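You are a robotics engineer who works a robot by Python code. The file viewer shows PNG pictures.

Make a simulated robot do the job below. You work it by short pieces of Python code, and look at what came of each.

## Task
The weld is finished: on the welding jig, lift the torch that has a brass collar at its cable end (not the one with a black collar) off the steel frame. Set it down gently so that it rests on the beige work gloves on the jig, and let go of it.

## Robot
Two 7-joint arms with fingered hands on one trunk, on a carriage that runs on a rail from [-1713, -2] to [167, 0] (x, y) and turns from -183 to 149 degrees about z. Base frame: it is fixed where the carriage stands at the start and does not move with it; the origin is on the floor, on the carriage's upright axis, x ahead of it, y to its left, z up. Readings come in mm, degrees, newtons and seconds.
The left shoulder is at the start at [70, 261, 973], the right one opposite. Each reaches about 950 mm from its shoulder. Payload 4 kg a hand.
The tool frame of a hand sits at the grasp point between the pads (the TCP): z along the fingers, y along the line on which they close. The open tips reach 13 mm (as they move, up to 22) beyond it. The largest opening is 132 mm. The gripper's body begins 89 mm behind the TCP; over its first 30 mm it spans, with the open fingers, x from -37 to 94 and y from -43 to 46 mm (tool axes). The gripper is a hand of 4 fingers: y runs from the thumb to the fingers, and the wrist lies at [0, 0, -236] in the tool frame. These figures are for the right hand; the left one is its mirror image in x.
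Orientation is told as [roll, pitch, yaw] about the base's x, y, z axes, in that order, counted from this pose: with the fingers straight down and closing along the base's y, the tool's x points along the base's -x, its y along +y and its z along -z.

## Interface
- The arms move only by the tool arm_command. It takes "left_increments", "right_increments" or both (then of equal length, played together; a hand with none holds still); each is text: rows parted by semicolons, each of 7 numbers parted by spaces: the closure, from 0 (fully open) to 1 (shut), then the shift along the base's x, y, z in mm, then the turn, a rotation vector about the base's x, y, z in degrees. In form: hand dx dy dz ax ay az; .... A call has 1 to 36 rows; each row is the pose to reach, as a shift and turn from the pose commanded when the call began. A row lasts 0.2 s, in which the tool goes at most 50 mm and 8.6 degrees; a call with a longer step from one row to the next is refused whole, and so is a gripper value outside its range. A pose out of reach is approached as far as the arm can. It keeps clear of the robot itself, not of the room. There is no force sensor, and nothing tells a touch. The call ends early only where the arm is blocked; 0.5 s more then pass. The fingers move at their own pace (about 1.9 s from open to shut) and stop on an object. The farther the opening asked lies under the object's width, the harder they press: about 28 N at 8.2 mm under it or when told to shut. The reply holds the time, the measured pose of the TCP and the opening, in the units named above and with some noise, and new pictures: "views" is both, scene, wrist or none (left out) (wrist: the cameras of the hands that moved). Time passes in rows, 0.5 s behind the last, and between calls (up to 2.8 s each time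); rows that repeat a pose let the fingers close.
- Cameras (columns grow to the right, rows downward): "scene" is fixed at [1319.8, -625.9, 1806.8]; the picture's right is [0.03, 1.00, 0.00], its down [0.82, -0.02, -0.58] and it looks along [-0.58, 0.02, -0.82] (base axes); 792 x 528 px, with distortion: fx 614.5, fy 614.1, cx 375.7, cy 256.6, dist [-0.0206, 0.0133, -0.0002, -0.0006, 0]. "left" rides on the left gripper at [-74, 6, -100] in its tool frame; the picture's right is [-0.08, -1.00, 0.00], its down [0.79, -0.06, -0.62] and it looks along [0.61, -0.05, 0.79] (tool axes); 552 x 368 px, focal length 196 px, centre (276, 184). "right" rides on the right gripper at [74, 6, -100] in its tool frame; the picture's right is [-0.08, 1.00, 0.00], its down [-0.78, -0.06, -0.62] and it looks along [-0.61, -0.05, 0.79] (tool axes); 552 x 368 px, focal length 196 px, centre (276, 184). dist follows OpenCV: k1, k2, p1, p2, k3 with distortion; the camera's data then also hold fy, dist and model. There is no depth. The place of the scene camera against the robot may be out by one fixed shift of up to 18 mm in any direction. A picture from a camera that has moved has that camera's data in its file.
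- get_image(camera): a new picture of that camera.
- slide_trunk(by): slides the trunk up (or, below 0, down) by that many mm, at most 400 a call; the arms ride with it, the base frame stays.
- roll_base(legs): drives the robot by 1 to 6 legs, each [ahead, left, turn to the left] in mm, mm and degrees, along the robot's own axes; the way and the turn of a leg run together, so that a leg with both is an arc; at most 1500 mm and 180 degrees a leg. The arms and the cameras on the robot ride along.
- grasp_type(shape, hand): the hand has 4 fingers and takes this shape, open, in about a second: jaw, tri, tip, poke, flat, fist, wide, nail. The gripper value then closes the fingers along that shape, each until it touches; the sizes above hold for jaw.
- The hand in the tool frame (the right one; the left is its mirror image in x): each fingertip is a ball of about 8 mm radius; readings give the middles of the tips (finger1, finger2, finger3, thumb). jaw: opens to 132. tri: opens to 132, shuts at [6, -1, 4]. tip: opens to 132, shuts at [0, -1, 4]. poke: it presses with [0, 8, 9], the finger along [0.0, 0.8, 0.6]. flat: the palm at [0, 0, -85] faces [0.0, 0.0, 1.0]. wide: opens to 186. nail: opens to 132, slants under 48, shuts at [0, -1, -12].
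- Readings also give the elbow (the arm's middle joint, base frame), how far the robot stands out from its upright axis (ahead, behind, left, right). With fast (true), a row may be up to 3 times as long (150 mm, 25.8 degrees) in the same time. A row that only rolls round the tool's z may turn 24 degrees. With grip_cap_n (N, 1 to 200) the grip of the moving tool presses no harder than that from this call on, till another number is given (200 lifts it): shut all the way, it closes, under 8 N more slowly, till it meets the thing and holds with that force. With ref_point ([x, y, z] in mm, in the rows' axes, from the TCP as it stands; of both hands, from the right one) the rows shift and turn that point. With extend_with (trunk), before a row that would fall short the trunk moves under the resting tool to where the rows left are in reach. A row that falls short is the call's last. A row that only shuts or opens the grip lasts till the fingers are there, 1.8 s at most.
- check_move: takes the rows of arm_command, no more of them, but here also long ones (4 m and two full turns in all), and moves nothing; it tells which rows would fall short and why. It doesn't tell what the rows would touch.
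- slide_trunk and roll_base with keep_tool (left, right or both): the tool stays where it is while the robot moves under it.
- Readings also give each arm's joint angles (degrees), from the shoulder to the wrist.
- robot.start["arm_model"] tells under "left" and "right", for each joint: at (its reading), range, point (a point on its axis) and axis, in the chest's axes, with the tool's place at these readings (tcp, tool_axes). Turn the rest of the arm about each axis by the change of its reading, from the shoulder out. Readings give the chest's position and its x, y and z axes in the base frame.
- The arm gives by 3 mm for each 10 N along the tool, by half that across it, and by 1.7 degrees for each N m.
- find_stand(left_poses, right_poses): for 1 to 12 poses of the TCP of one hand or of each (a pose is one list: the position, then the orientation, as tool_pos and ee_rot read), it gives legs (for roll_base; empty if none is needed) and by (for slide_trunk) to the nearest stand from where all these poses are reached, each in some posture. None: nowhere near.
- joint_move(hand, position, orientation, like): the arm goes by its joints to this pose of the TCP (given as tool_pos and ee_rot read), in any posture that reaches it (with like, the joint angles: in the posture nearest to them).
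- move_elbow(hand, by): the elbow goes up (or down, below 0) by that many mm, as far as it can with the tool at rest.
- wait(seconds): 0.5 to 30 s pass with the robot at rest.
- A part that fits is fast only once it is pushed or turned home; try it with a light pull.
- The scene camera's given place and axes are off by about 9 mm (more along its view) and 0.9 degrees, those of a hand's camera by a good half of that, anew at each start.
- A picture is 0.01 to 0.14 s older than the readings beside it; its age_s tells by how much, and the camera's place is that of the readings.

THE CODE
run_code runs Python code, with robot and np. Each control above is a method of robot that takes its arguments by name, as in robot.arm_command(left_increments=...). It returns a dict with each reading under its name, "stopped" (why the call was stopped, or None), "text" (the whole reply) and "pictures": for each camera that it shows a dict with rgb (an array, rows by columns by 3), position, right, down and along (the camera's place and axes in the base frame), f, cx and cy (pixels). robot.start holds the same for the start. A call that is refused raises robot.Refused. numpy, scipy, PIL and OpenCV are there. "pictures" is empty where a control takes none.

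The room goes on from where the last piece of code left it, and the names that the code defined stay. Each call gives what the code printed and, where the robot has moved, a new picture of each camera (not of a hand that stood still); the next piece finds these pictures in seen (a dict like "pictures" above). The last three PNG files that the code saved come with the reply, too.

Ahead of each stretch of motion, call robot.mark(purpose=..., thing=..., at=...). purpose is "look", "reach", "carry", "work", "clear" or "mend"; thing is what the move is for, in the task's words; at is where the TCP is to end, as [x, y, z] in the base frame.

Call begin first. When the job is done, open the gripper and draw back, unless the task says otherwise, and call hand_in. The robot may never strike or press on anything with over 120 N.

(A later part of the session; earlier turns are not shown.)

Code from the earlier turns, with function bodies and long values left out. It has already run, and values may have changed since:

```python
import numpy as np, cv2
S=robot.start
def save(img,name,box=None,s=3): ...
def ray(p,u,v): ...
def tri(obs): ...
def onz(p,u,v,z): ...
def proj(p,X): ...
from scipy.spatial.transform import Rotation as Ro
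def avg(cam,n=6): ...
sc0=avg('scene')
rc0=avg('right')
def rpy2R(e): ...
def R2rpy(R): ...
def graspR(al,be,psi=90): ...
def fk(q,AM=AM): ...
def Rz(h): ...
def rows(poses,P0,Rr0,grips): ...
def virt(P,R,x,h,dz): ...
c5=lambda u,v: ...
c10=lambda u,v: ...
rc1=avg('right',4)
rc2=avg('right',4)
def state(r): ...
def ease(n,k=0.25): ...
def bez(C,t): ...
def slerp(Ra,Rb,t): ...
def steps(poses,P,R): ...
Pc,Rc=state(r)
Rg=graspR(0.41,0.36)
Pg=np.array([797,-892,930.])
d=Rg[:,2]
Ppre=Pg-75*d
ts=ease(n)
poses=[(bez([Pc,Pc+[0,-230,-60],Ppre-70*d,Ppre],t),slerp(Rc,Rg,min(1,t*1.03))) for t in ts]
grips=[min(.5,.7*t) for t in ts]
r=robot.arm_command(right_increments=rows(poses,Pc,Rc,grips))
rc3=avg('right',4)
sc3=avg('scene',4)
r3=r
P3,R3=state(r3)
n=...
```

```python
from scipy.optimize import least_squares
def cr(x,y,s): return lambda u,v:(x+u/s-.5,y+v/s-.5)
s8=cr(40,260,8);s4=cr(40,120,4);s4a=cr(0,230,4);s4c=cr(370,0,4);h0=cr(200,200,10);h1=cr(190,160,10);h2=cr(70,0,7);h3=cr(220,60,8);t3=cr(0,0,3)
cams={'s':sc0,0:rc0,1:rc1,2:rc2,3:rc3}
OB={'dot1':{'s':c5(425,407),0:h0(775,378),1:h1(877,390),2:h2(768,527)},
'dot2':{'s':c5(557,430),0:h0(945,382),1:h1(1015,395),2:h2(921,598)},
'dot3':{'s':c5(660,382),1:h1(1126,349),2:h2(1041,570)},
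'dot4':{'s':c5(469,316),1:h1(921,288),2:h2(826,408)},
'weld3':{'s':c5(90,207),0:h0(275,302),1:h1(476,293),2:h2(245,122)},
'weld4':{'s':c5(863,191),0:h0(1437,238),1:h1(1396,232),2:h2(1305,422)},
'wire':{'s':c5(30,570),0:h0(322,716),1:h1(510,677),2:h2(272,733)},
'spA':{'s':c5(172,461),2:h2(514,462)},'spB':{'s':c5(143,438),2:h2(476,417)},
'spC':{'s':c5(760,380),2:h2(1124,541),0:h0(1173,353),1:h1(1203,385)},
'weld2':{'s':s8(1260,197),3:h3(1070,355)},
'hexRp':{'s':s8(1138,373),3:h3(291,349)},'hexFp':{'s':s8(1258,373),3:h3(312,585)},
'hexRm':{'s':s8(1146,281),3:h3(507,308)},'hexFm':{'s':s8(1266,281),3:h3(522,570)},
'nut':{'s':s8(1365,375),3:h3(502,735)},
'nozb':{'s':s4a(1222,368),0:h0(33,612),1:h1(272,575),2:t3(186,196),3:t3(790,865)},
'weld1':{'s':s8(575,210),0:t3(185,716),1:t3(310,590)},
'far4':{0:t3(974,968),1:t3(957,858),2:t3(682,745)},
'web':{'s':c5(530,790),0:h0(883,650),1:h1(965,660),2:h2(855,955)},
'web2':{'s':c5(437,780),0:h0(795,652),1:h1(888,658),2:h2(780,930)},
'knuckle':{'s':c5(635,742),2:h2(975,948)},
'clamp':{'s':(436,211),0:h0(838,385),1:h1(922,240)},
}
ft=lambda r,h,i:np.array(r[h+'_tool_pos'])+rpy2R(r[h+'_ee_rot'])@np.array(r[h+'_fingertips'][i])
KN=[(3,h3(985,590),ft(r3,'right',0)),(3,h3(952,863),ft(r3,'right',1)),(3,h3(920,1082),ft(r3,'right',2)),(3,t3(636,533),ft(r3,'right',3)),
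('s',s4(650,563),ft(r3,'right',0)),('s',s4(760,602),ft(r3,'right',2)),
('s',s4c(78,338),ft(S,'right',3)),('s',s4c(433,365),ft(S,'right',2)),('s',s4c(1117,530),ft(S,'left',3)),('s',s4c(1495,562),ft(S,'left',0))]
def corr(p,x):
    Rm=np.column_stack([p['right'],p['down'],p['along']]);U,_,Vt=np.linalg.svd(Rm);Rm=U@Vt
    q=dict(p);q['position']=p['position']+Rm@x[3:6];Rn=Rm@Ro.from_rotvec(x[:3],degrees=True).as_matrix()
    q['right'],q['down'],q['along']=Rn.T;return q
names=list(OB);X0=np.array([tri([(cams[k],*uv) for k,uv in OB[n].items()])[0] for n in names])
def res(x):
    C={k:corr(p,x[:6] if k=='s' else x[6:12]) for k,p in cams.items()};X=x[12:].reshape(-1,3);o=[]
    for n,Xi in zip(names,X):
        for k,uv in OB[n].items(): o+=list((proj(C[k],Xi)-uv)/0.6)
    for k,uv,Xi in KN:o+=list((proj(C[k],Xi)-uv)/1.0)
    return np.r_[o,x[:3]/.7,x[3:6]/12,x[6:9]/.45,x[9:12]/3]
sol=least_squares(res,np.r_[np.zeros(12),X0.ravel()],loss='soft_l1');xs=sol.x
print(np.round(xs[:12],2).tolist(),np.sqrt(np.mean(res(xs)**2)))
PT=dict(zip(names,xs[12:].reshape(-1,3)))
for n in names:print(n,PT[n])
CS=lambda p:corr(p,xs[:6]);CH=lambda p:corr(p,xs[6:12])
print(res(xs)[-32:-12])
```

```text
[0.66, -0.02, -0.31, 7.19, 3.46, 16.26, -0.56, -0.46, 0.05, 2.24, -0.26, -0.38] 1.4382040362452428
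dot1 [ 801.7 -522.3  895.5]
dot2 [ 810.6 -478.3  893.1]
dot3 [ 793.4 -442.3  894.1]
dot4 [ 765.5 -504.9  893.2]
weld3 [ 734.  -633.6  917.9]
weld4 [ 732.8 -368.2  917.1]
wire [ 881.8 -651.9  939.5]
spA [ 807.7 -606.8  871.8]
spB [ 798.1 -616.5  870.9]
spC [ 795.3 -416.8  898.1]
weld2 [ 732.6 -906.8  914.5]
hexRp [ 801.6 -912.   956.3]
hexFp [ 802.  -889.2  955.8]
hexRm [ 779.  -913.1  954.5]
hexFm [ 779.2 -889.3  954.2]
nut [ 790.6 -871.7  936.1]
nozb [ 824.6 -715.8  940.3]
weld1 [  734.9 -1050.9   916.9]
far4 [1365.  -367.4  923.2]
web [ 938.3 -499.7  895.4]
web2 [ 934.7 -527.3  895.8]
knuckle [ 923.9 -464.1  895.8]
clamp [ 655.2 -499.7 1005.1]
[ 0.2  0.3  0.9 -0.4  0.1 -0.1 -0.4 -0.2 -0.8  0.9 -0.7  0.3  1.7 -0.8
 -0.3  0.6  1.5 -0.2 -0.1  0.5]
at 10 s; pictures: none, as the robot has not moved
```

```python
OB.pop('spC',None);names=list(OB);X0=np.array([PT[n] for n in names]);ix={n:i for i,n in enumerate(names)}
def res(x):
    off=x[12:24].reshape(4,3)
    C={k:corr(p,x[:6] if k=='s' else x[6:12]) for k,p in cams.items()}
    for k in range(4):C[k]['position']=C[k]['position']+off[k]
    X=x[24:].reshape(-1,3);o=[]
    for n,Xi in zip(names,X):
        for k,uv in OB[n].items(): o+=list((proj(C[k],Xi)-uv)/0.6)
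    for k,uv,Xi in KN:o+=list((proj(C[k],Xi)-uv)/1.0)
    z=lambda n:X[ix[n],2]
    o+=[(z(n)-z('weld3'))/1.0 for n in ['weld2','weld4','far4']]
    return np.r_[o,x[:3]/.7,x[3:6]/12,x[6:9]/.45,x[9:12]/3,x[12:24]/1.2]
sol=least_squares(res,np.r_[xs[:12],np.zeros(12),X0.ravel()],loss='soft_l1');xs=sol.x
print(np.round(xs[:24],2).tolist(),np.sqrt(np.mean(res(xs)**2)))
PT=dict(zip(names,xs[24:].reshape(-1,3)))
for n in names:print(n,PT[n])
scc=CS(sc0);h=CH(rc3)
za=PT['nut'][2]
for n,uv in dict(tailend=s8(160,398),relief=s8(300,395),collar0=s8(345,393),collar1=s8(487,393),nutR=s8(1318,375),nutF=s8(1412,375),bend=(277,306),tip=(341,349.5)).items():print(n,onz(scc,*uv,za))
for n,uv in dict(nutL=h3(372,740),nutR=h3(630,730),neckL=h3(462,1270),neckR=h3(612,1270),ringL=h3(393,615),ringR=h3(590,605),barL=h3(310,200),barR=h3(612,180)).items():print(n,onz(h,*uv,za))
for n,uv in dict(bar2front=h3(800,545),bar2rear=h3(800,278),long=h3(1062,100)).items():print(n,onz(h,*uv,za-20))
```

```text
[0.63, 0.03, -0.25, 6.04, 2.99, 15.69, -0.38, -0.51, 0.07, 2.34, 0.52, -0.5, -0.22, -0.59, 0.11, -0.04, 0.32, 0.22, 0.5, 0.73, 0.06, -0.03, -0.45, -0.14] 0.5735614431694113
dot1 [ 801.5 -522.6  894.6]
dot2 [ 810.4 -478.5  892.1]
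dot3 [ 793.2 -442.3  893.1]
dot4 [ 765.2 -505.   892.3]
weld3 [ 733.6 -634.3  916.7]
weld4 [ 732.7 -368.2  916.5]
wire [ 881.6 -652.5  938.7]
spA [ 807.5 -607.2  871.1]
spB [ 797.9 -616.8  870.2]
weld2 [ 732.5 -906.9  916.3]
hexRp [ 801.4 -912.3  956.6]
hexFp [ 801.8 -889.4  956.1]
hexRm [ 778.8 -913.3  954.8]
hexFm [ 779.  -889.5  954.5]
nut [ 790.4 -872.   936.3]
nozb [ 824.5 -716.3  940.1]
weld1 [  734.  -1051.6   916.4]
far4 [1373.7 -367.4  916.9]
web [ 938.1 -500.1  894.1]
web2 [ 934.5 -527.8  894.7]
knuckle [ 923.9 -464.4  895.1]
clamp [ 655.1 -500.  1004.8]
tailend [  790.6 -1116.2   936.3]
relief [  790.5 -1087.9   936.3]
collar0 [  790.2 -1078.9   936.3]
collar1 [  790.9 -1050.    936.3]
nutR [ 790.4 -882.1  936.3]
nutF [ 790.8 -863.1  936.3]
bend [ 792.3 -764.1  936.3]
tip [ 873.3 -659.8  936.3]
nutL [ 807.3 -871.3  936.3]
nutR [ 775.1 -871.4  936.3]
neckL [ 800.9 -804.2  936.3]
neckR [ 780.6 -806.8  936.3]
ringL [ 803.2 -885.5  936.3]
ringR [ 779.  -885.   936.3]
barL [ 809.3 -930.4  936.3]
barR [ 774.3 -926.4  936.3]
bar2front [ 760.8 -889.8  916.3]
bar2rear [ 760.2 -917.9  916.3]
long [ 733.6 -930.5  916.3]
at 10 s; pictures: none, as the robot has not moved
```

```python
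Rg=graspR(0.34,0.32);d=Rg[:,2];cdir=-Rg[:,1];ndir=np.cross(cdir,[0,1,0]);ndir*=np.sign(ndir[2])
HEX=np.array([790.5,-901,936.])
M=HEX+[0,24.5,0]-3*ndir-2*cdir;Pg=M-5.4*d
print(Pg,cdir,ndir)
Pcmd,Rcmd=poses[-1]
Pc,Rc=state(r3);Pc=(Pc+Pcmd)/2;Rc=Rcmd
ts=ease(7,.35)
poses=[(Pc+(Pg-Pc)*t,slerp(Rc,Rg,min(1,t*1.4))) for t in ts]
grips=[min(.585,.5+.15*t) for t in ts]
c=robot.check_move(right_increments=rows(poses,Pc,Rc,grips));print(c['text'])
if 'every row' in c['text']:
    robot.mark(purpose="reach",thing="torch with the brass collar",at=[float(v) for v in Pg])
    r=robot.arm_command(right_increments=rows(poses,Pc,Rc,grips));r4=r
    print({k:r[k] for k in ['stopped','right_tool_pos','right_ee_rot','right_gripper_width','right_fingertips','right_joint angles','right_elbow']},R2rpy(Rg))
    rc4=avg('right',4);sc4=avg('scene',4)
    save(rc4['rgb'],'a.png',None,3);save(sc4['rgb'],'b.png',(120,220,320,360),7)
```

```text
[ 787.9 -874.7  937.3] [ 0.9 -0.   0.3] [-0.3  0.   0.9]
every row is in reach
right fingertips at the last pose, as now bent (base frame): [[748.0, -897.0, 925.0], [751.0, -876.0, 918.0], [753.0, -854.0, 911.0], [828.0, -875.0, 947.0]]
{'stopped': None, 'right_tool_pos': [788.1, -874.1, 936.6], 'right_ee_rot': [-21.0, 18.7, 83.1], 'right_gripper_width': 54.3, 'right_fingertips': [[23.1, 35.1, 4.8], [0.6, 34.9, 4.8], [-23.4, 34.8, 5.0], [-0.4, -37.3, 4.3]], 'right_joint angles': [43.8, 86.8, -18.2, 20.4, -113.1, 68.6, -47.3], 'right_elbow': [475.6, -561.7, 1119.6]} [-21.   18.6  83. ]
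at 12 s; pictures: scene, right, a.png, b.png
```

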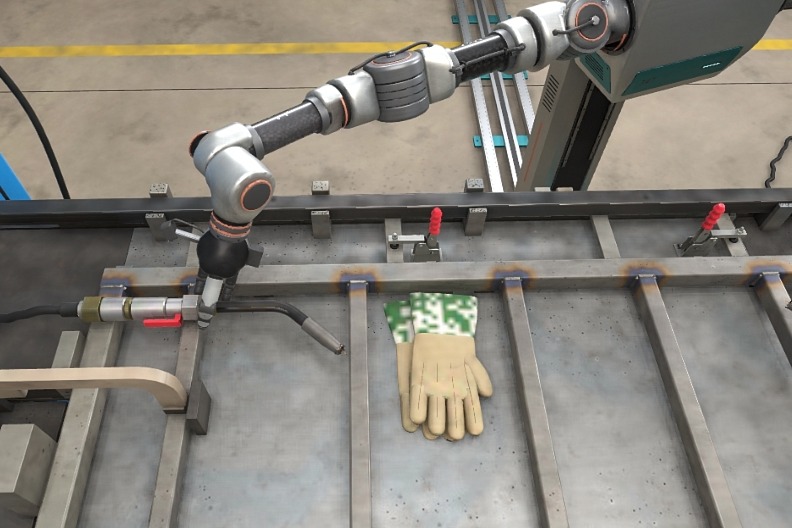

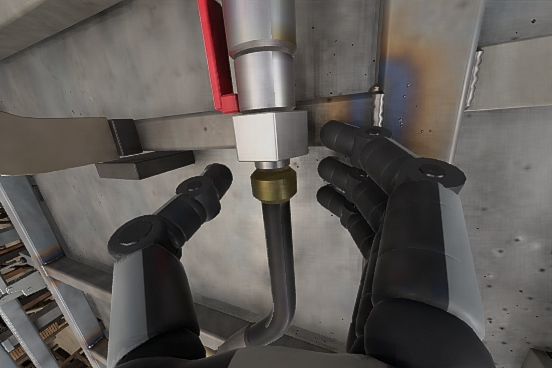

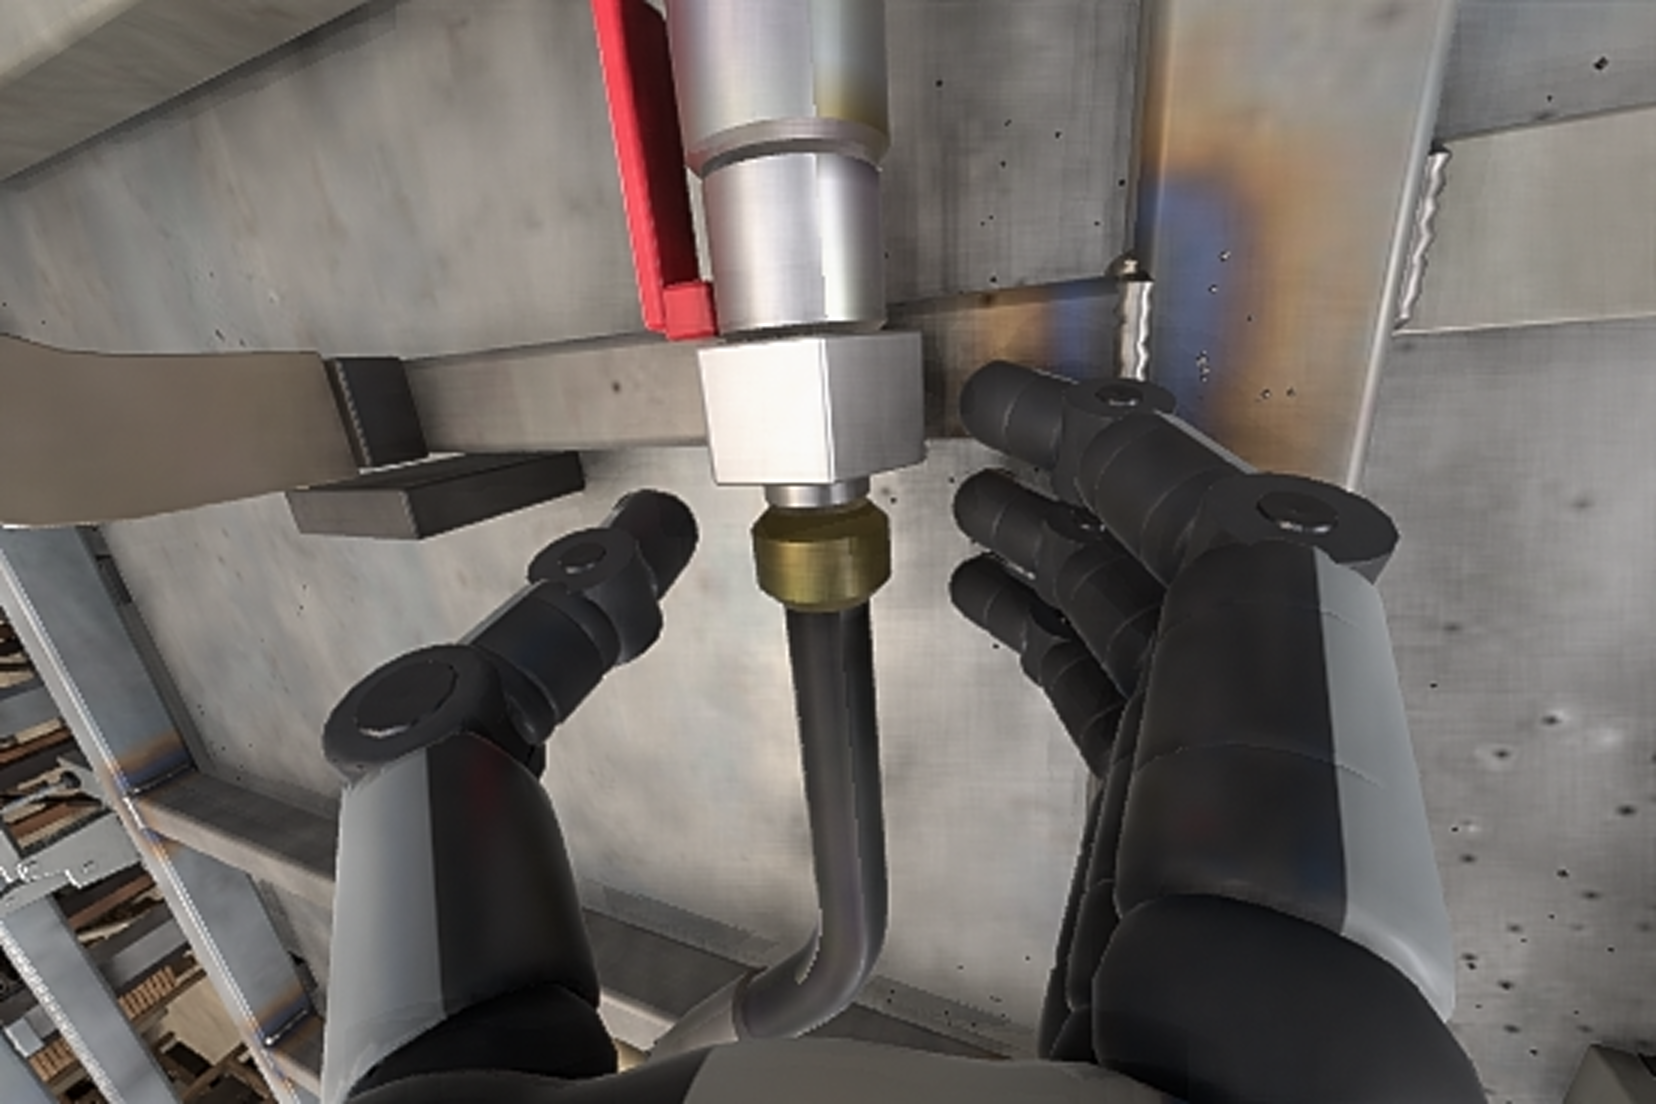

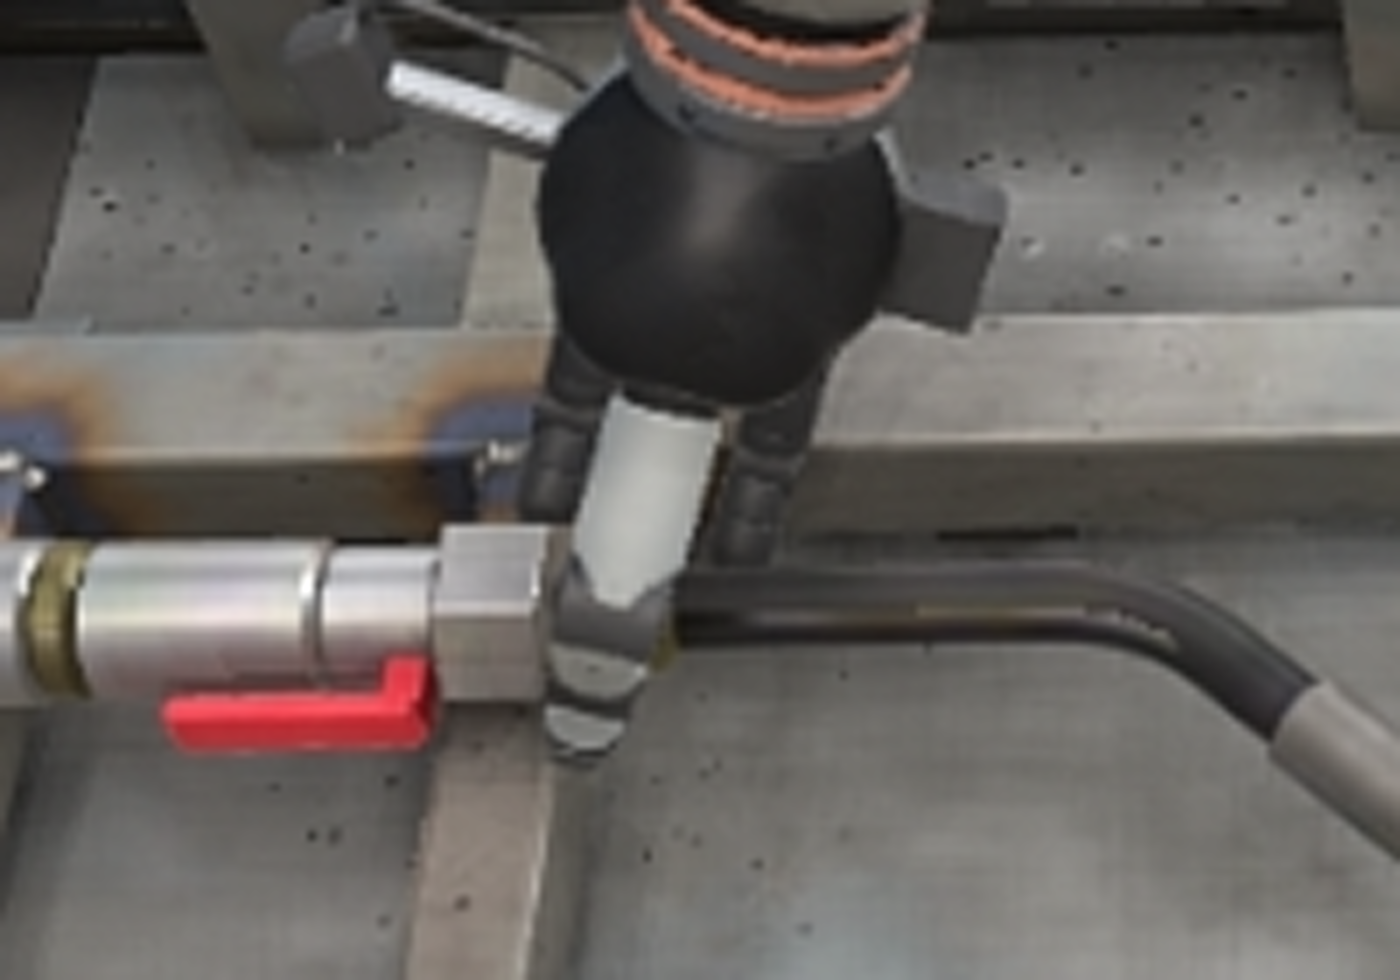

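```python
h4=CH(rc4)
for n,uv in dict(hexRp=(697,350),hexFp=(716,485),hexRm=(826,337),hexFm=(834,481),nut=(822,552)).items():
    print(n,proj(h4,PT[n]),t3(*uv),tri([(h4,*t3(*uv)),(scc,*OB[n]['s'])])[0])
Pcmd,Rcmd=poses[-1]
r=robot.arm_command(right_increments='1 0 0 0 0 0 0');r5=r
print({k:r[k] for k in ['stopped','right_tool_pos','right_ee_rot','right_gripper_width','right_fingertips']})
rc5=avg('right',4);sc5=avg('scene',4)
save(rc5['rgb'],'a.png',None,3);save(sc5['rgb'],'b.png',(0,220,400,380),4)
```

```text
hexRp [229.8 114.2] (231.83333333333334, 116.16666666666667) [ 801.  -911.6  955.8]
hexFp [235.9 158.3] (238.16666666666666, 161.16666666666666) [ 801.2 -888.   955.4]
hexRm [271.8 108. ] (274.8333333333333, 111.83333333333333) [ 778.1 -912.9  954.2]
hexFm [275.3 157.7] (277.5, 159.83333333333334) [ 778.5 -889.3  954.2]
nut [271.6 178.9] (273.5, 183.5) [ 789.9 -870.8  937. ]
{'stopped': None, 'right_tool_pos': [786.8, -872.8, 936.1], 'right_ee_rot': [-21.0, 18.8, 83.0], 'right_gripper_width': 25.5, 'right_fingertips': [[23.0, 26.6, 4.4], [-0.4, 20.4, 4.5], [-23.3, 10.5, 4.0], [-0.1, -20.2, 3.0]]}
at 14 s; pictures: scene, right, a.png, b.png
```

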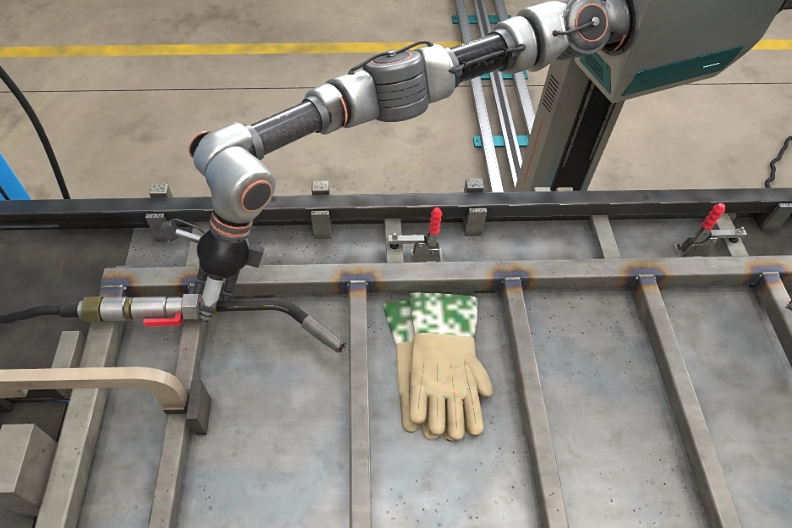

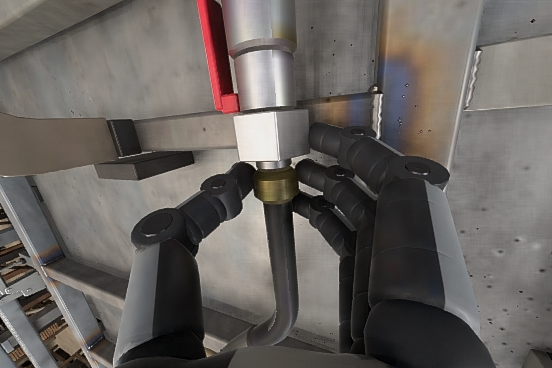

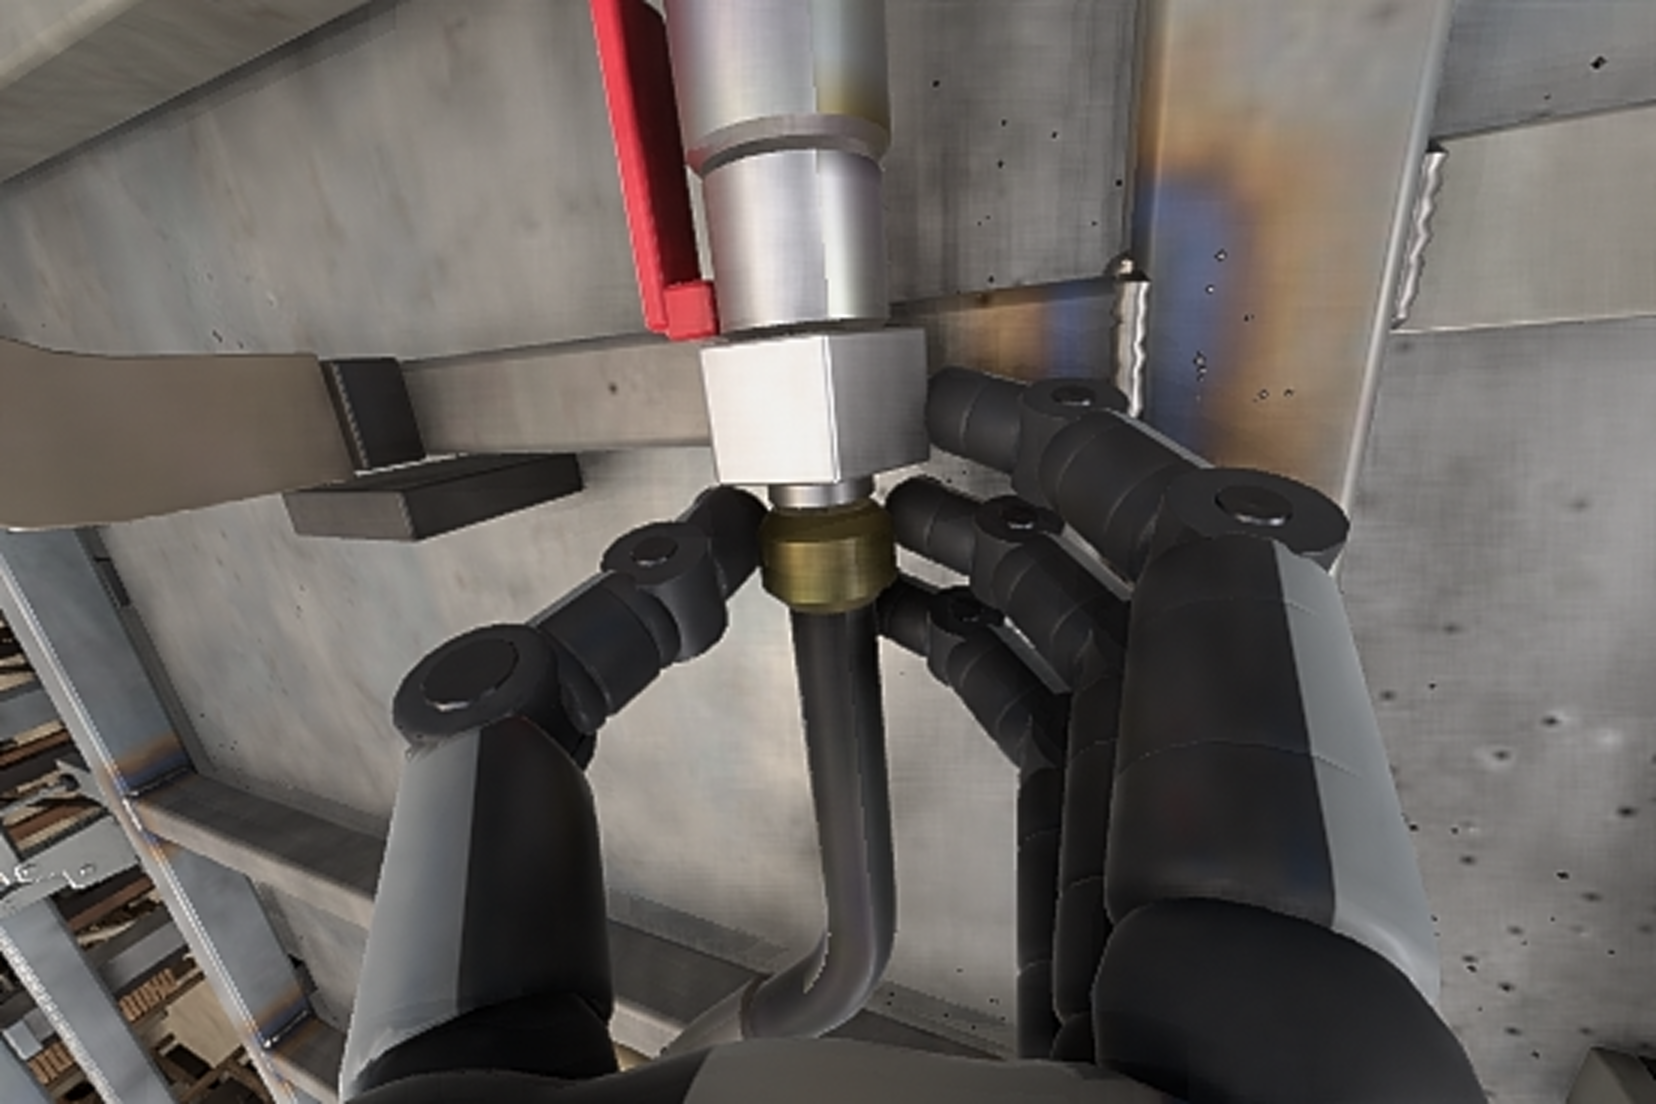

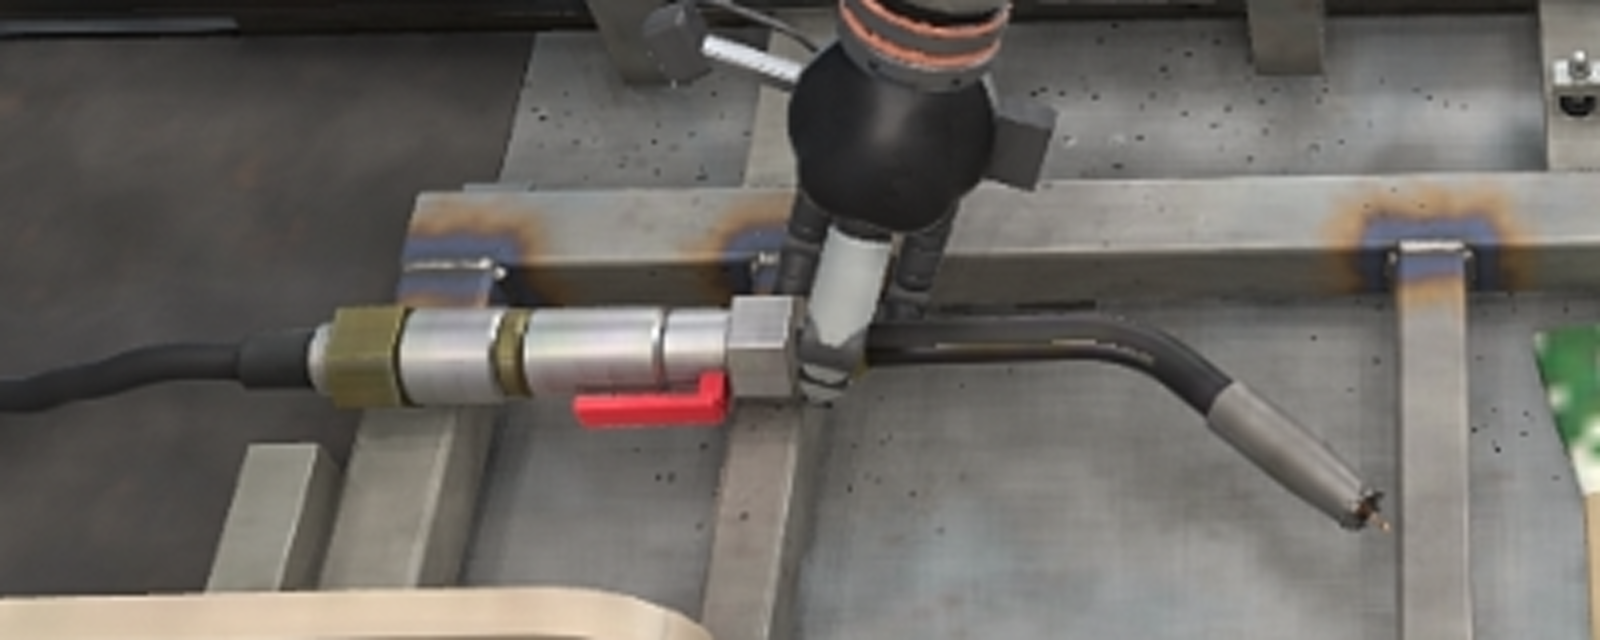

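```python
def show(r,ks=('stopped','right_tool_pos','right_ee_rot','right_gripper_width','right_fingertips','right_joint angles','right_elbow','robot x, y, heading','chest position')):
    for k in ks:print(k,r.get(k))
offs=[[0,0,4],[0,0,12],[0,1,24],[0,3,37],[0,6,47],[0,8,52]]
poses=[(Pcmd+o,Rcmd) for o in offs]
txt=rows(poses,Pcmd,Rcmd,[1]*len(poses))
c=robot.check_move(right_increments=txt);print(c['text'])
if 'every row' in c['text']:
    robot.mark(purpose="carry",thing="torch with the brass collar",at=[990,-470,915])
    r=robot.arm_command(right_increments=txt);r6=r;show(r);Pcmd,Rcmd=poses[-1]
    rc6=avg('right',3);sc6=avg('scene',3)
    save(rc6['rgb'],'a.png',None,3);save(sc6['rgb'],'b.png',(0,200,400,380),4)
```

```text
every row is in reach
right fingertips at the last pose, as now bent (base frame): [[761.0, -889.0, 982.0], [770.0, -867.0, 978.0], [781.0, -846.0, 974.0], [807.0, -867.0, 993.0]]
stopped None
right_tool_pos [785.9, -869.5, 984.1]
right_ee_rot [-20.8, 18.5, 82.6]
right_gripper_width 22.9
right_fingertips [[22.4, 28.5, 4.5], [0.1, 20.6, 5.0], [-23.2, 4.4, 3.3], [-0.1, -17.9, 2.0]]
right_joint angles [58.1, 86.8, -15.3, 24.2, -129.4, 77.0, -46.4]
right_elbow [474.0, -564.6, 1130.1]
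robot x, y, heading [166.2, 0.1, 18.8]
chest position [165.4, -2.7, 1120.0]
at 16 s; pictures: scene, right, a.png, b.png
```

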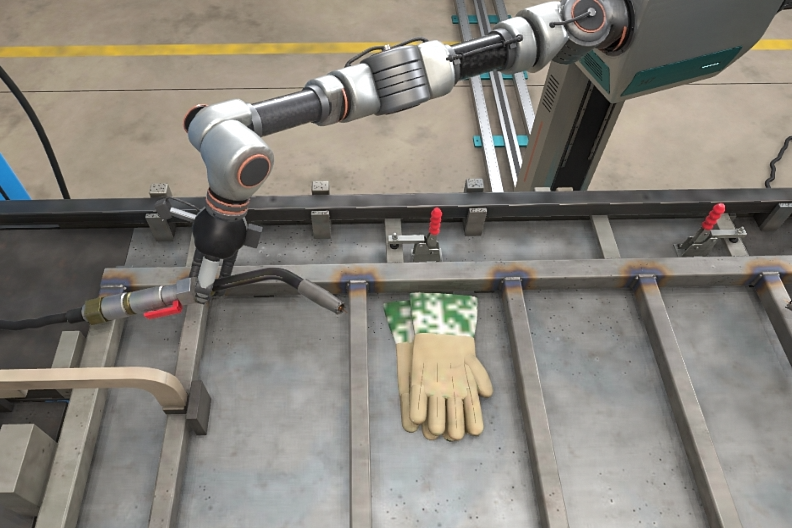

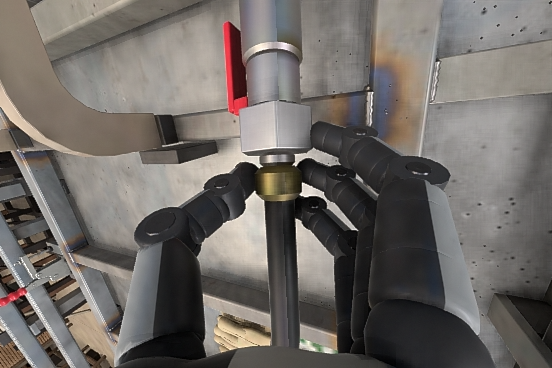

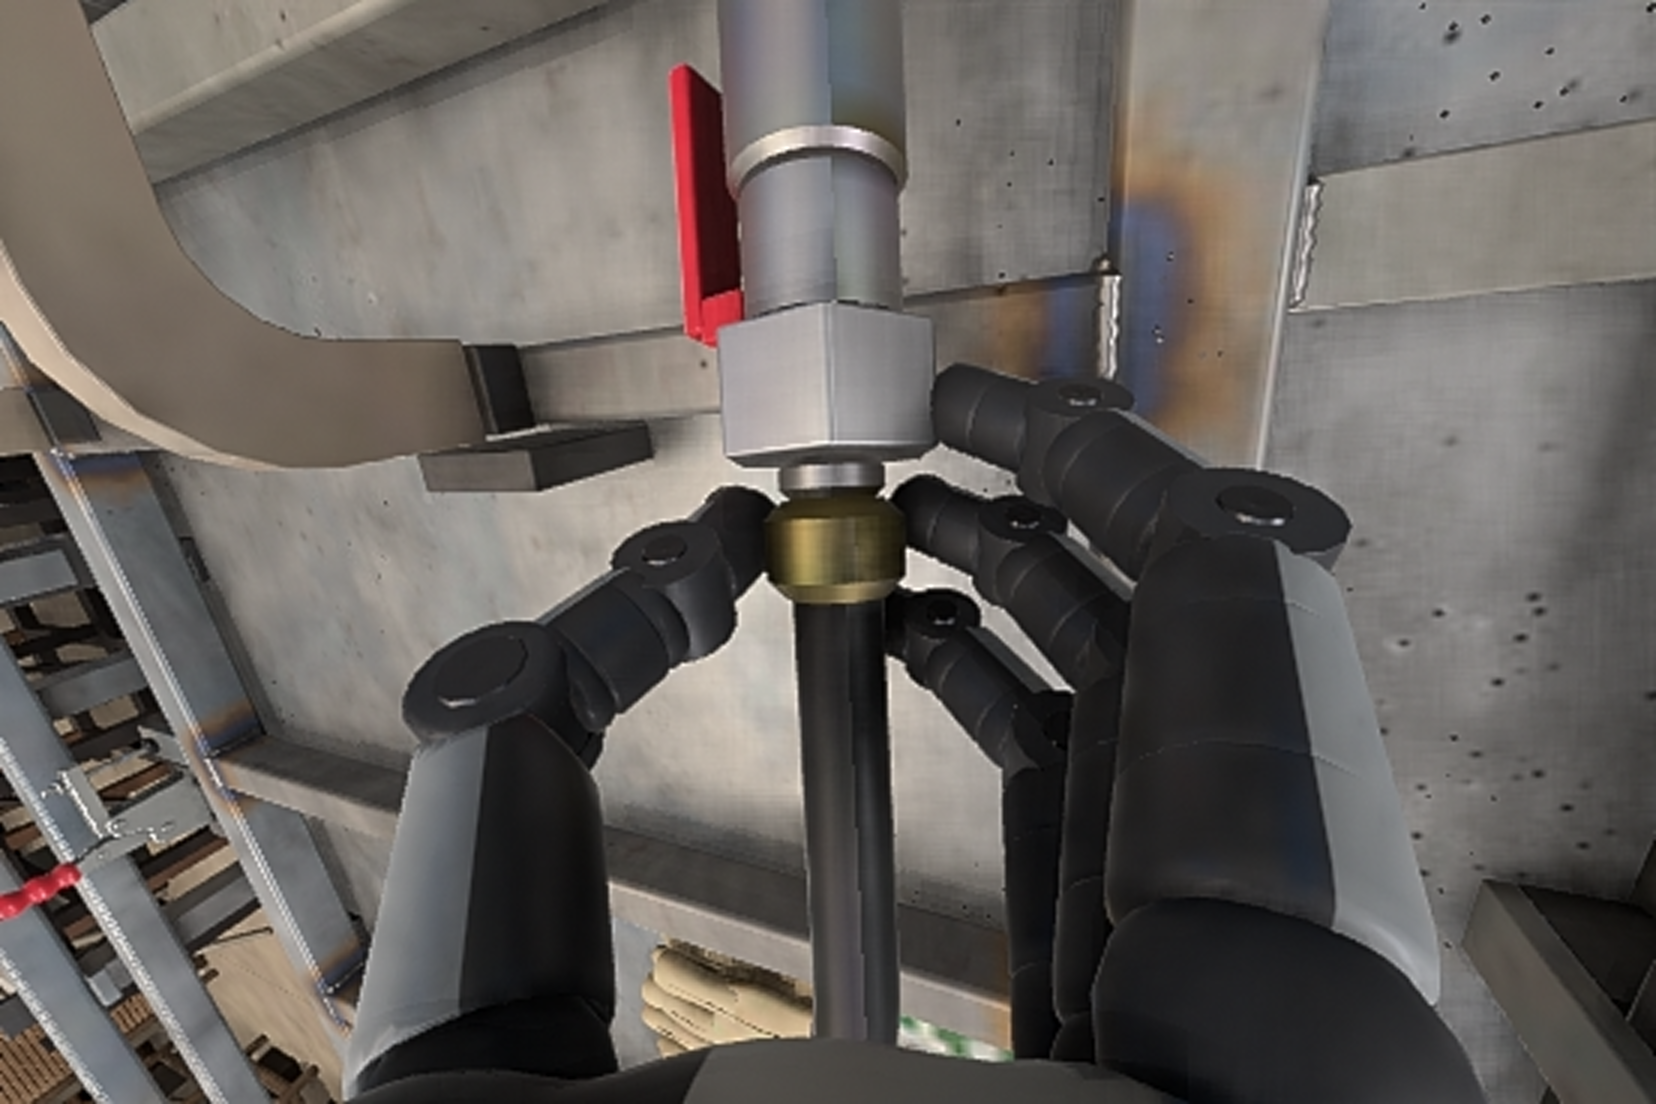

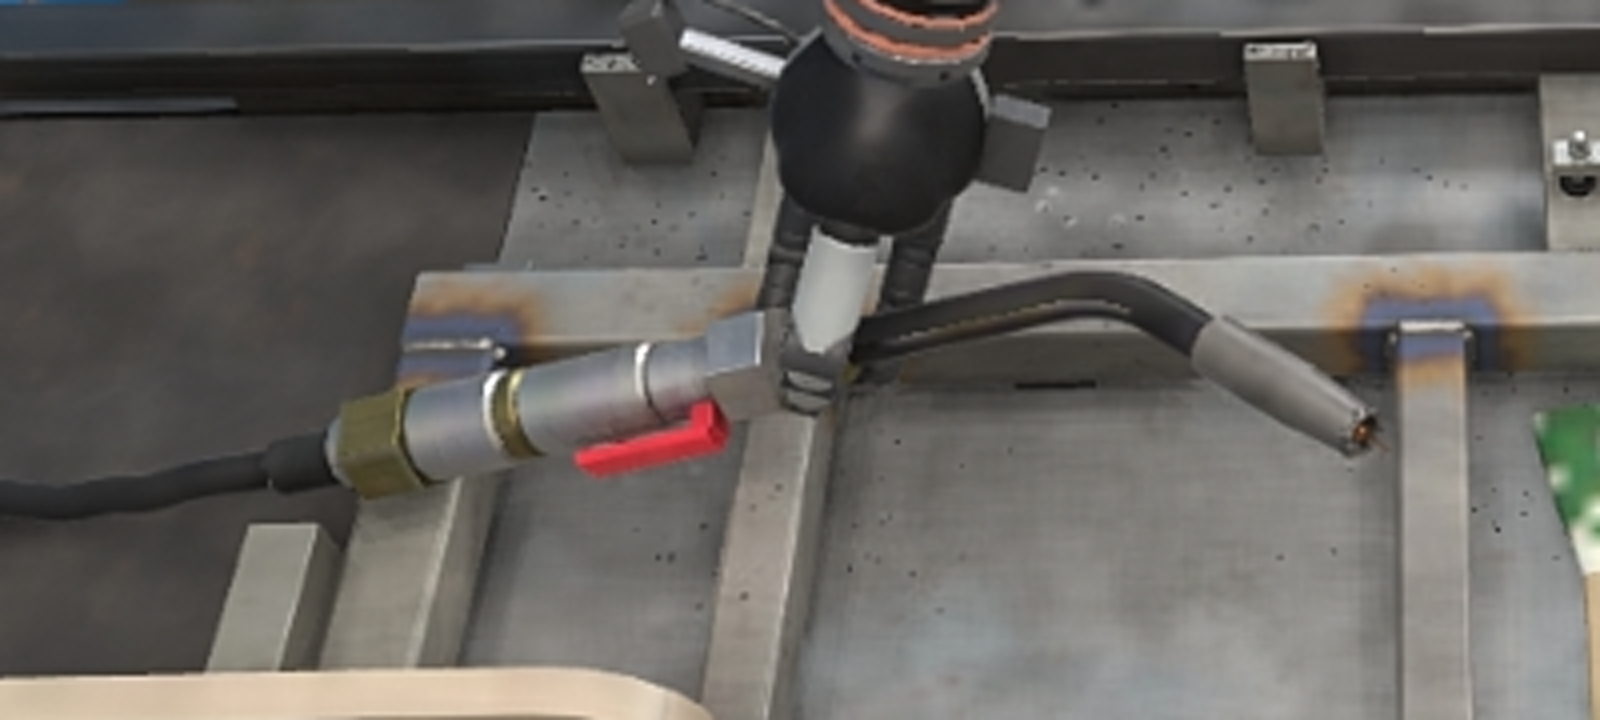

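```python
Ls=[robot.get_image(camera='right') for i in range(16)]
print(Ls[0].keys())
if 'right_tool_pos' in Ls[0]:
    Pm=np.mean([x['right_tool_pos'] for x in Ls],0);Em=np.mean([x['right_ee_rot'] for x in Ls],0)
    print(Pm-Pcmd,np.std([x['right_tool_pos'] for x in Ls],0),np.round(Ro.from_matrix(rpy2R(Em)@Rcmd.T).as_rotvec(degrees=True),2).tolist(),np.mean([x['chest position'] for x in Ls],0))
    print(Ls[-1]['right_fingertips'],Ls[-1]['time_s'])
def campose(p):
    Rm=np.column_stack([p['right'],p['down'],p['along']]);return p['position'],Rm
p4,C4=campose(rc4);p5,C5=campose(rc5);p6,C6=campose(rc6)
print(p5-p4,p6-p4,np.round(Ro.from_matrix(C5@C4.T).as_rotvec(degrees=True),2).tolist(),np.round(Ro.from_matrix(C6@C4.T).as_rotvec(degrees=True),2).tolist())
print(Ls[0]['pictures']['right']['position'],Ls[5]['pictures']['right']['position'])
```

```text
dict_keys(['stopped', 'text', 'taken', 'pictures'])
[-0.5 -0.4  0.1] [-0.3  4.8 47.2] [0.07, 0.08, -0.22] [0.3, 0.32, -0.72]
[ 742.2 -904.1 1093.7] [ 742.2 -904.1 1093.7]
at 16 s; pictures: none, as the robot has not moved
```

```python
# torch model: coordinates (b, a, u) from the hex's middle, as it lay at the start
TM={n:PT[n]-HEX for n in ['hexRp','hexFp','hexRm','hexFm','nut','nozb','wire']}
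TM['tail']=np.array([0,-215.,0]);TM['ring']=np.array([0,-103.,0]);TM['collar']=np.array([0,-163.5,0])
def fitT(obs,x0):
    def f(x):
        R=Ro.from_rotvec(x[3:],degrees=True).as_matrix()
        return np.concatenate([(proj(c,x[:3]+R@TM[n])-np.array(uv))*w for c,n,uv,w in obs])
    s=least_squares(f,x0,loss='soft_l1');return s.x[:3],Ro.from_rotvec(s.x[3:],degrees=True).as_matrix(),f(s.x)
h6=CH(rc6);k6=cr(0,200,4)
obs=[(h6,'hexRp',t3(718,326),.5),(h6,'hexFp',t3(724,452),.5),(h6,'hexRm',t3(829,304),.5),(h6,'hexFm',t3(832,444),.5),(h6,'nut',t3(835,540),.3),
(scc,'tail',k6(268,466),1),(scc,'wire',k6(1386,452),1),(scc,'nozb',k6(1208,337),1),(scc,'hexRp',k6(712,378),1),(scc,'hexRm',k6(707,323),1),(scc,'collar',k6(374,445),.7)]
T6,RT6,e=fitT(obs,np.r_[HEX+[0,5,40],14,0,0]);print(T6,Ro.from_matrix(RT6).as_rotvec(degrees=True),e)
print('collar',T6+RT6@TM['collar'],'rear bottom edge',T6+RT6@[0,-178,-19.7])
# trigger
for n,a,b in [('lever end top outer',s8(826,490),t3(710,92)),('lever front top outer',s8(1125,505),t3(733,303))]:
    print(n,tri([(scc,*a),(CH(rc3),*b)])[0]-HEX)
for n,uv in dict(b1rear=s8(398,530),b1front=s8(570,530)).items():print(n,onz(scc,*uv,916))
for n,uv in dict(b3l=c5(50,450),b3r=c5(133,450),b4l=c5(868,450),b4r=c5(953,450),longfar=c5(450,195),longnear=c5(450,112)).items():print(n,onz(scc,*uv,916))
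```

```text
[ 786.7 -896.1  978.9] [13.2  6.5  4.3] [-0.6  0.1 -0.1  0.4 -0.2 -1.5  0.6 -0.4 -0.1 -0.1  0.3  0.4  0.8 -0.2
  0.5  1.7 -1.4 -1.3  0.5  0.1  1.7 -0.3]
collar [  796.7 -1054.9   941. ] rear bottom edge [  795.2 -1064.5   918.6]
lever end top outer [ 30.  -71.2   9.2]
lever front top outer [ 31.9 -15.7   5. ]
b1rear [  810.7 -1070.8   916. ]
b1front [  811.4 -1035.7   916. ]
b3l [ 827.1 -647.2  916. ]
b3r [ 827.7 -620.4  916. ]
b4l [ 833.5 -381.9  916. ]
b4r [ 834.2 -354.3  916. ]
longfar [ 731.  -510.1  916. ]
longnear [ 696.2 -507.5  916. ]
at 16 s; pictures: none, as the robot has not moved
```

```python
Pact=Pcmd+[-0.5,-3.2,-4.9];Ract=Ro.from_rotvec([.3,.32,-.72],degrees=True).as_matrix()@Rcmd
pin=RT6.T@(Pact-T6);Rin=RT6.T@Ract      # hand in the torch's frame
print(pin,Rin[:,2])
def hand(Tp,RT): return Tp+RT@pin,RT@Rin
def rx(a):return Ro.from_euler('x',a,degrees=True).as_matrix()
def on_tail(sh,RT,x):
    Tp=np.array([x,-901+sh,0.]);Tp[2]=916.3-(RT@[0,-175,-19.7])[2];return Tp
def on_bar(sh,p):
    RT=rx(p);s=-890-(-901+sh);Tp=np.array([790.5,-901+sh,0.]);Tp[2]=916.3-(RT@[0,s,-19.7])[2];return Tp,RT
poses=[]
for sh,f,sag in [(7,.9,4.9),(11,.7,4.9),(17,.47,4.9),(25,.25,4.9),(35,.08,4.5)]:
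    RT=slerp(np.eye(3),RT6,f);Tp=on_tail(sh,RT,790.5+(T6[0]-790.5)*f);P,R=hand(Tp,RT);poses.append((P+[0,2.5,sag],R))
for sh,p,sag in [(47,0.3,2.5),(59,0,1),(70,-.4,0),(78,-.7,0)]:
    P,R=hand(*on_bar(sh,p));poses.append((P+[0,2,sag],R))
for P,R in poses:
    f=lambda X:P+R@np.array(X)
    print(P,R2rpy(R),'f1',f([22.4,28.5,4.5]),'f3',f([-23,4.4,3.3]),'pip3',f([-23,40,-45]))
print(steps(poses,Pcmd,Rcmd))
txt=rows(poses,Pcmd,Rcmd,[1]*len(poses))
print(robot.check_move(right_increments=txt)['text'])
```

```text
[ 2.5 26.7 -0.4] [ 0.4 -0.6 -0.7]
[ 787.9 -865.1  981.8] [-21.5  19.6  81.7] f1 [ 759.6 -887.3  975.5] f3 [ 788.  -844.8  969.7] pip3 [ 739.2 -826.9  999.7]
[ 789.  -860.9  972.7] [-23.4  22.   80.2] f1 [ 760.4 -882.9  966.8] f3 [ 789.6 -841.2  959.7] pip3 [ 740.5 -821.2  987.7]
[ 790.3 -854.8  962.2] [-25.6  24.7  78.3] f1 [ 761.5 -876.6  956.6] f3 [ 791.6 -835.8  948.1] pip3 [ 742.1 -813.5  973.7]
[ 791.5 -846.7  952. ] [-27.9  27.2  76.3] f1 [ 762.5 -868.3  946.9] f3 [ 793.5 -828.5  937.1] pip3 [ 743.8 -804.2  960.2]
[ 792.5 -836.7  943.8] [-29.7  29.1  74.7] f1 [ 763.3 -858.2  938.9] f3 [ 795.  -819.2  928.2] pip3 [ 745.2 -793.3  949.4]
[ 793.  -825.3  938.4] [-30.5  29.7  74. ] f1 [ 763.7 -846.6  933.5] f3 [ 795.7 -807.9  922.6] pip3 [ 745.9 -781.5  943. ]
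[ 793.  -813.3  936.6] [-30.6  30.   73.9] f1 [ 763.7 -834.6  931.8] f3 [ 795.7 -796.   920.7] pip3 [ 745.9 -769.4  941. ]
[ 793.  -802.3  935. ] [-30.7  30.4  73.9] f1 [ 763.7 -823.6  930.4] f3 [ 795.7 -785.1  918.9] pip3 [ 745.9 -758.4  939.1]
[ 793.  -794.3  934.4] [-30.8  30.7  73.8] f1 [ 763.7 -815.6  929.9] f3 [ 795.7 -777.2  918.3] pip3 [ 745.9 -750.4  938.3]
[13.   3.5]
every row is in reach
right fingertips at the last pose, as now bent (base frame): [[764.0, -816.0, 929.0], [776.0, -797.0, 921.0], [795.0, -776.0, 917.0], [810.0, -795.0, 940.0]]
at 16 s; pictures: scene
```

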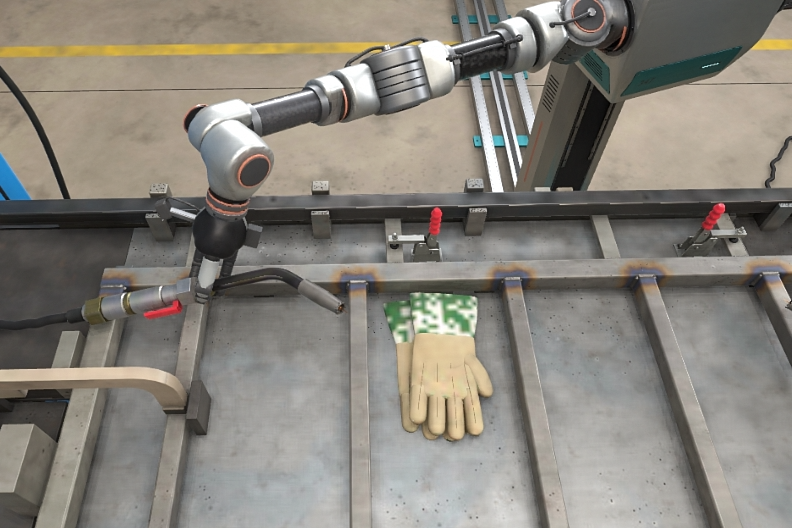

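```python
robot.mark(purpose="mend",thing="torch with the brass collar",at=[793,-712,928])
r=robot.arm_command(right_increments=txt);r7=r;show(r);Pcmd,Rcmd=poses[-1]
rc7=avg('right',3);sc7=avg('scene',3)
def defl(r,p):
    P,R=state(r);Cn=np.column_stack([p['right'],p['down'],p['along']]);Rt=Cn@C4.T@Rg
    Pt=p['position']-Rt@(Rg.T@(p4-Pg))
    print('tcp dev',P-Pcmd,'by cam',Pt-Pcmd,'rot',np.round(Ro.from_matrix(R@Rcmd.T).as_rotvec(degrees=True),2).tolist(),np.round(Ro.from_matrix(Rt@Rcmd.T).as_rotvec(degrees=True),2).tolist())
defl(r,rc7)
save(rc7['rgb'],'a.png',None,3);save(sc7['rgb'],'b.png',(0,200,450,380),4)
```

```text
stopped None
right_tool_pos [792.4, -797.5, 932.0]
right_ee_rot [-30.8, 31.1, 73.5]
right_gripper_width 22.9
right_fingertips [[23.2, 27.4, 5.0], [-0.2, 20.8, 4.1], [-23.8, 3.8, 1.2], [0.2, -16.6, 1.9]]
right_joint angles [25.8, 109.5, -53.3, 66.9, -98.4, 43.6, 6.2]
right_elbow [405.5, -576.0, 1218.1]
robot x, y, heading [166.2, 0.1, 18.8]
chest position [164.9, -0.9, 1120.0]
tcp dev [-0.6 -3.2 -2.4] by cam [-0.8 -4.  -0.9] rot [-0.41, 0.16, -0.34] [-0.06, 0.16, -0.45]
at 19 s; pictures: scene, right, a.png, b.png
```

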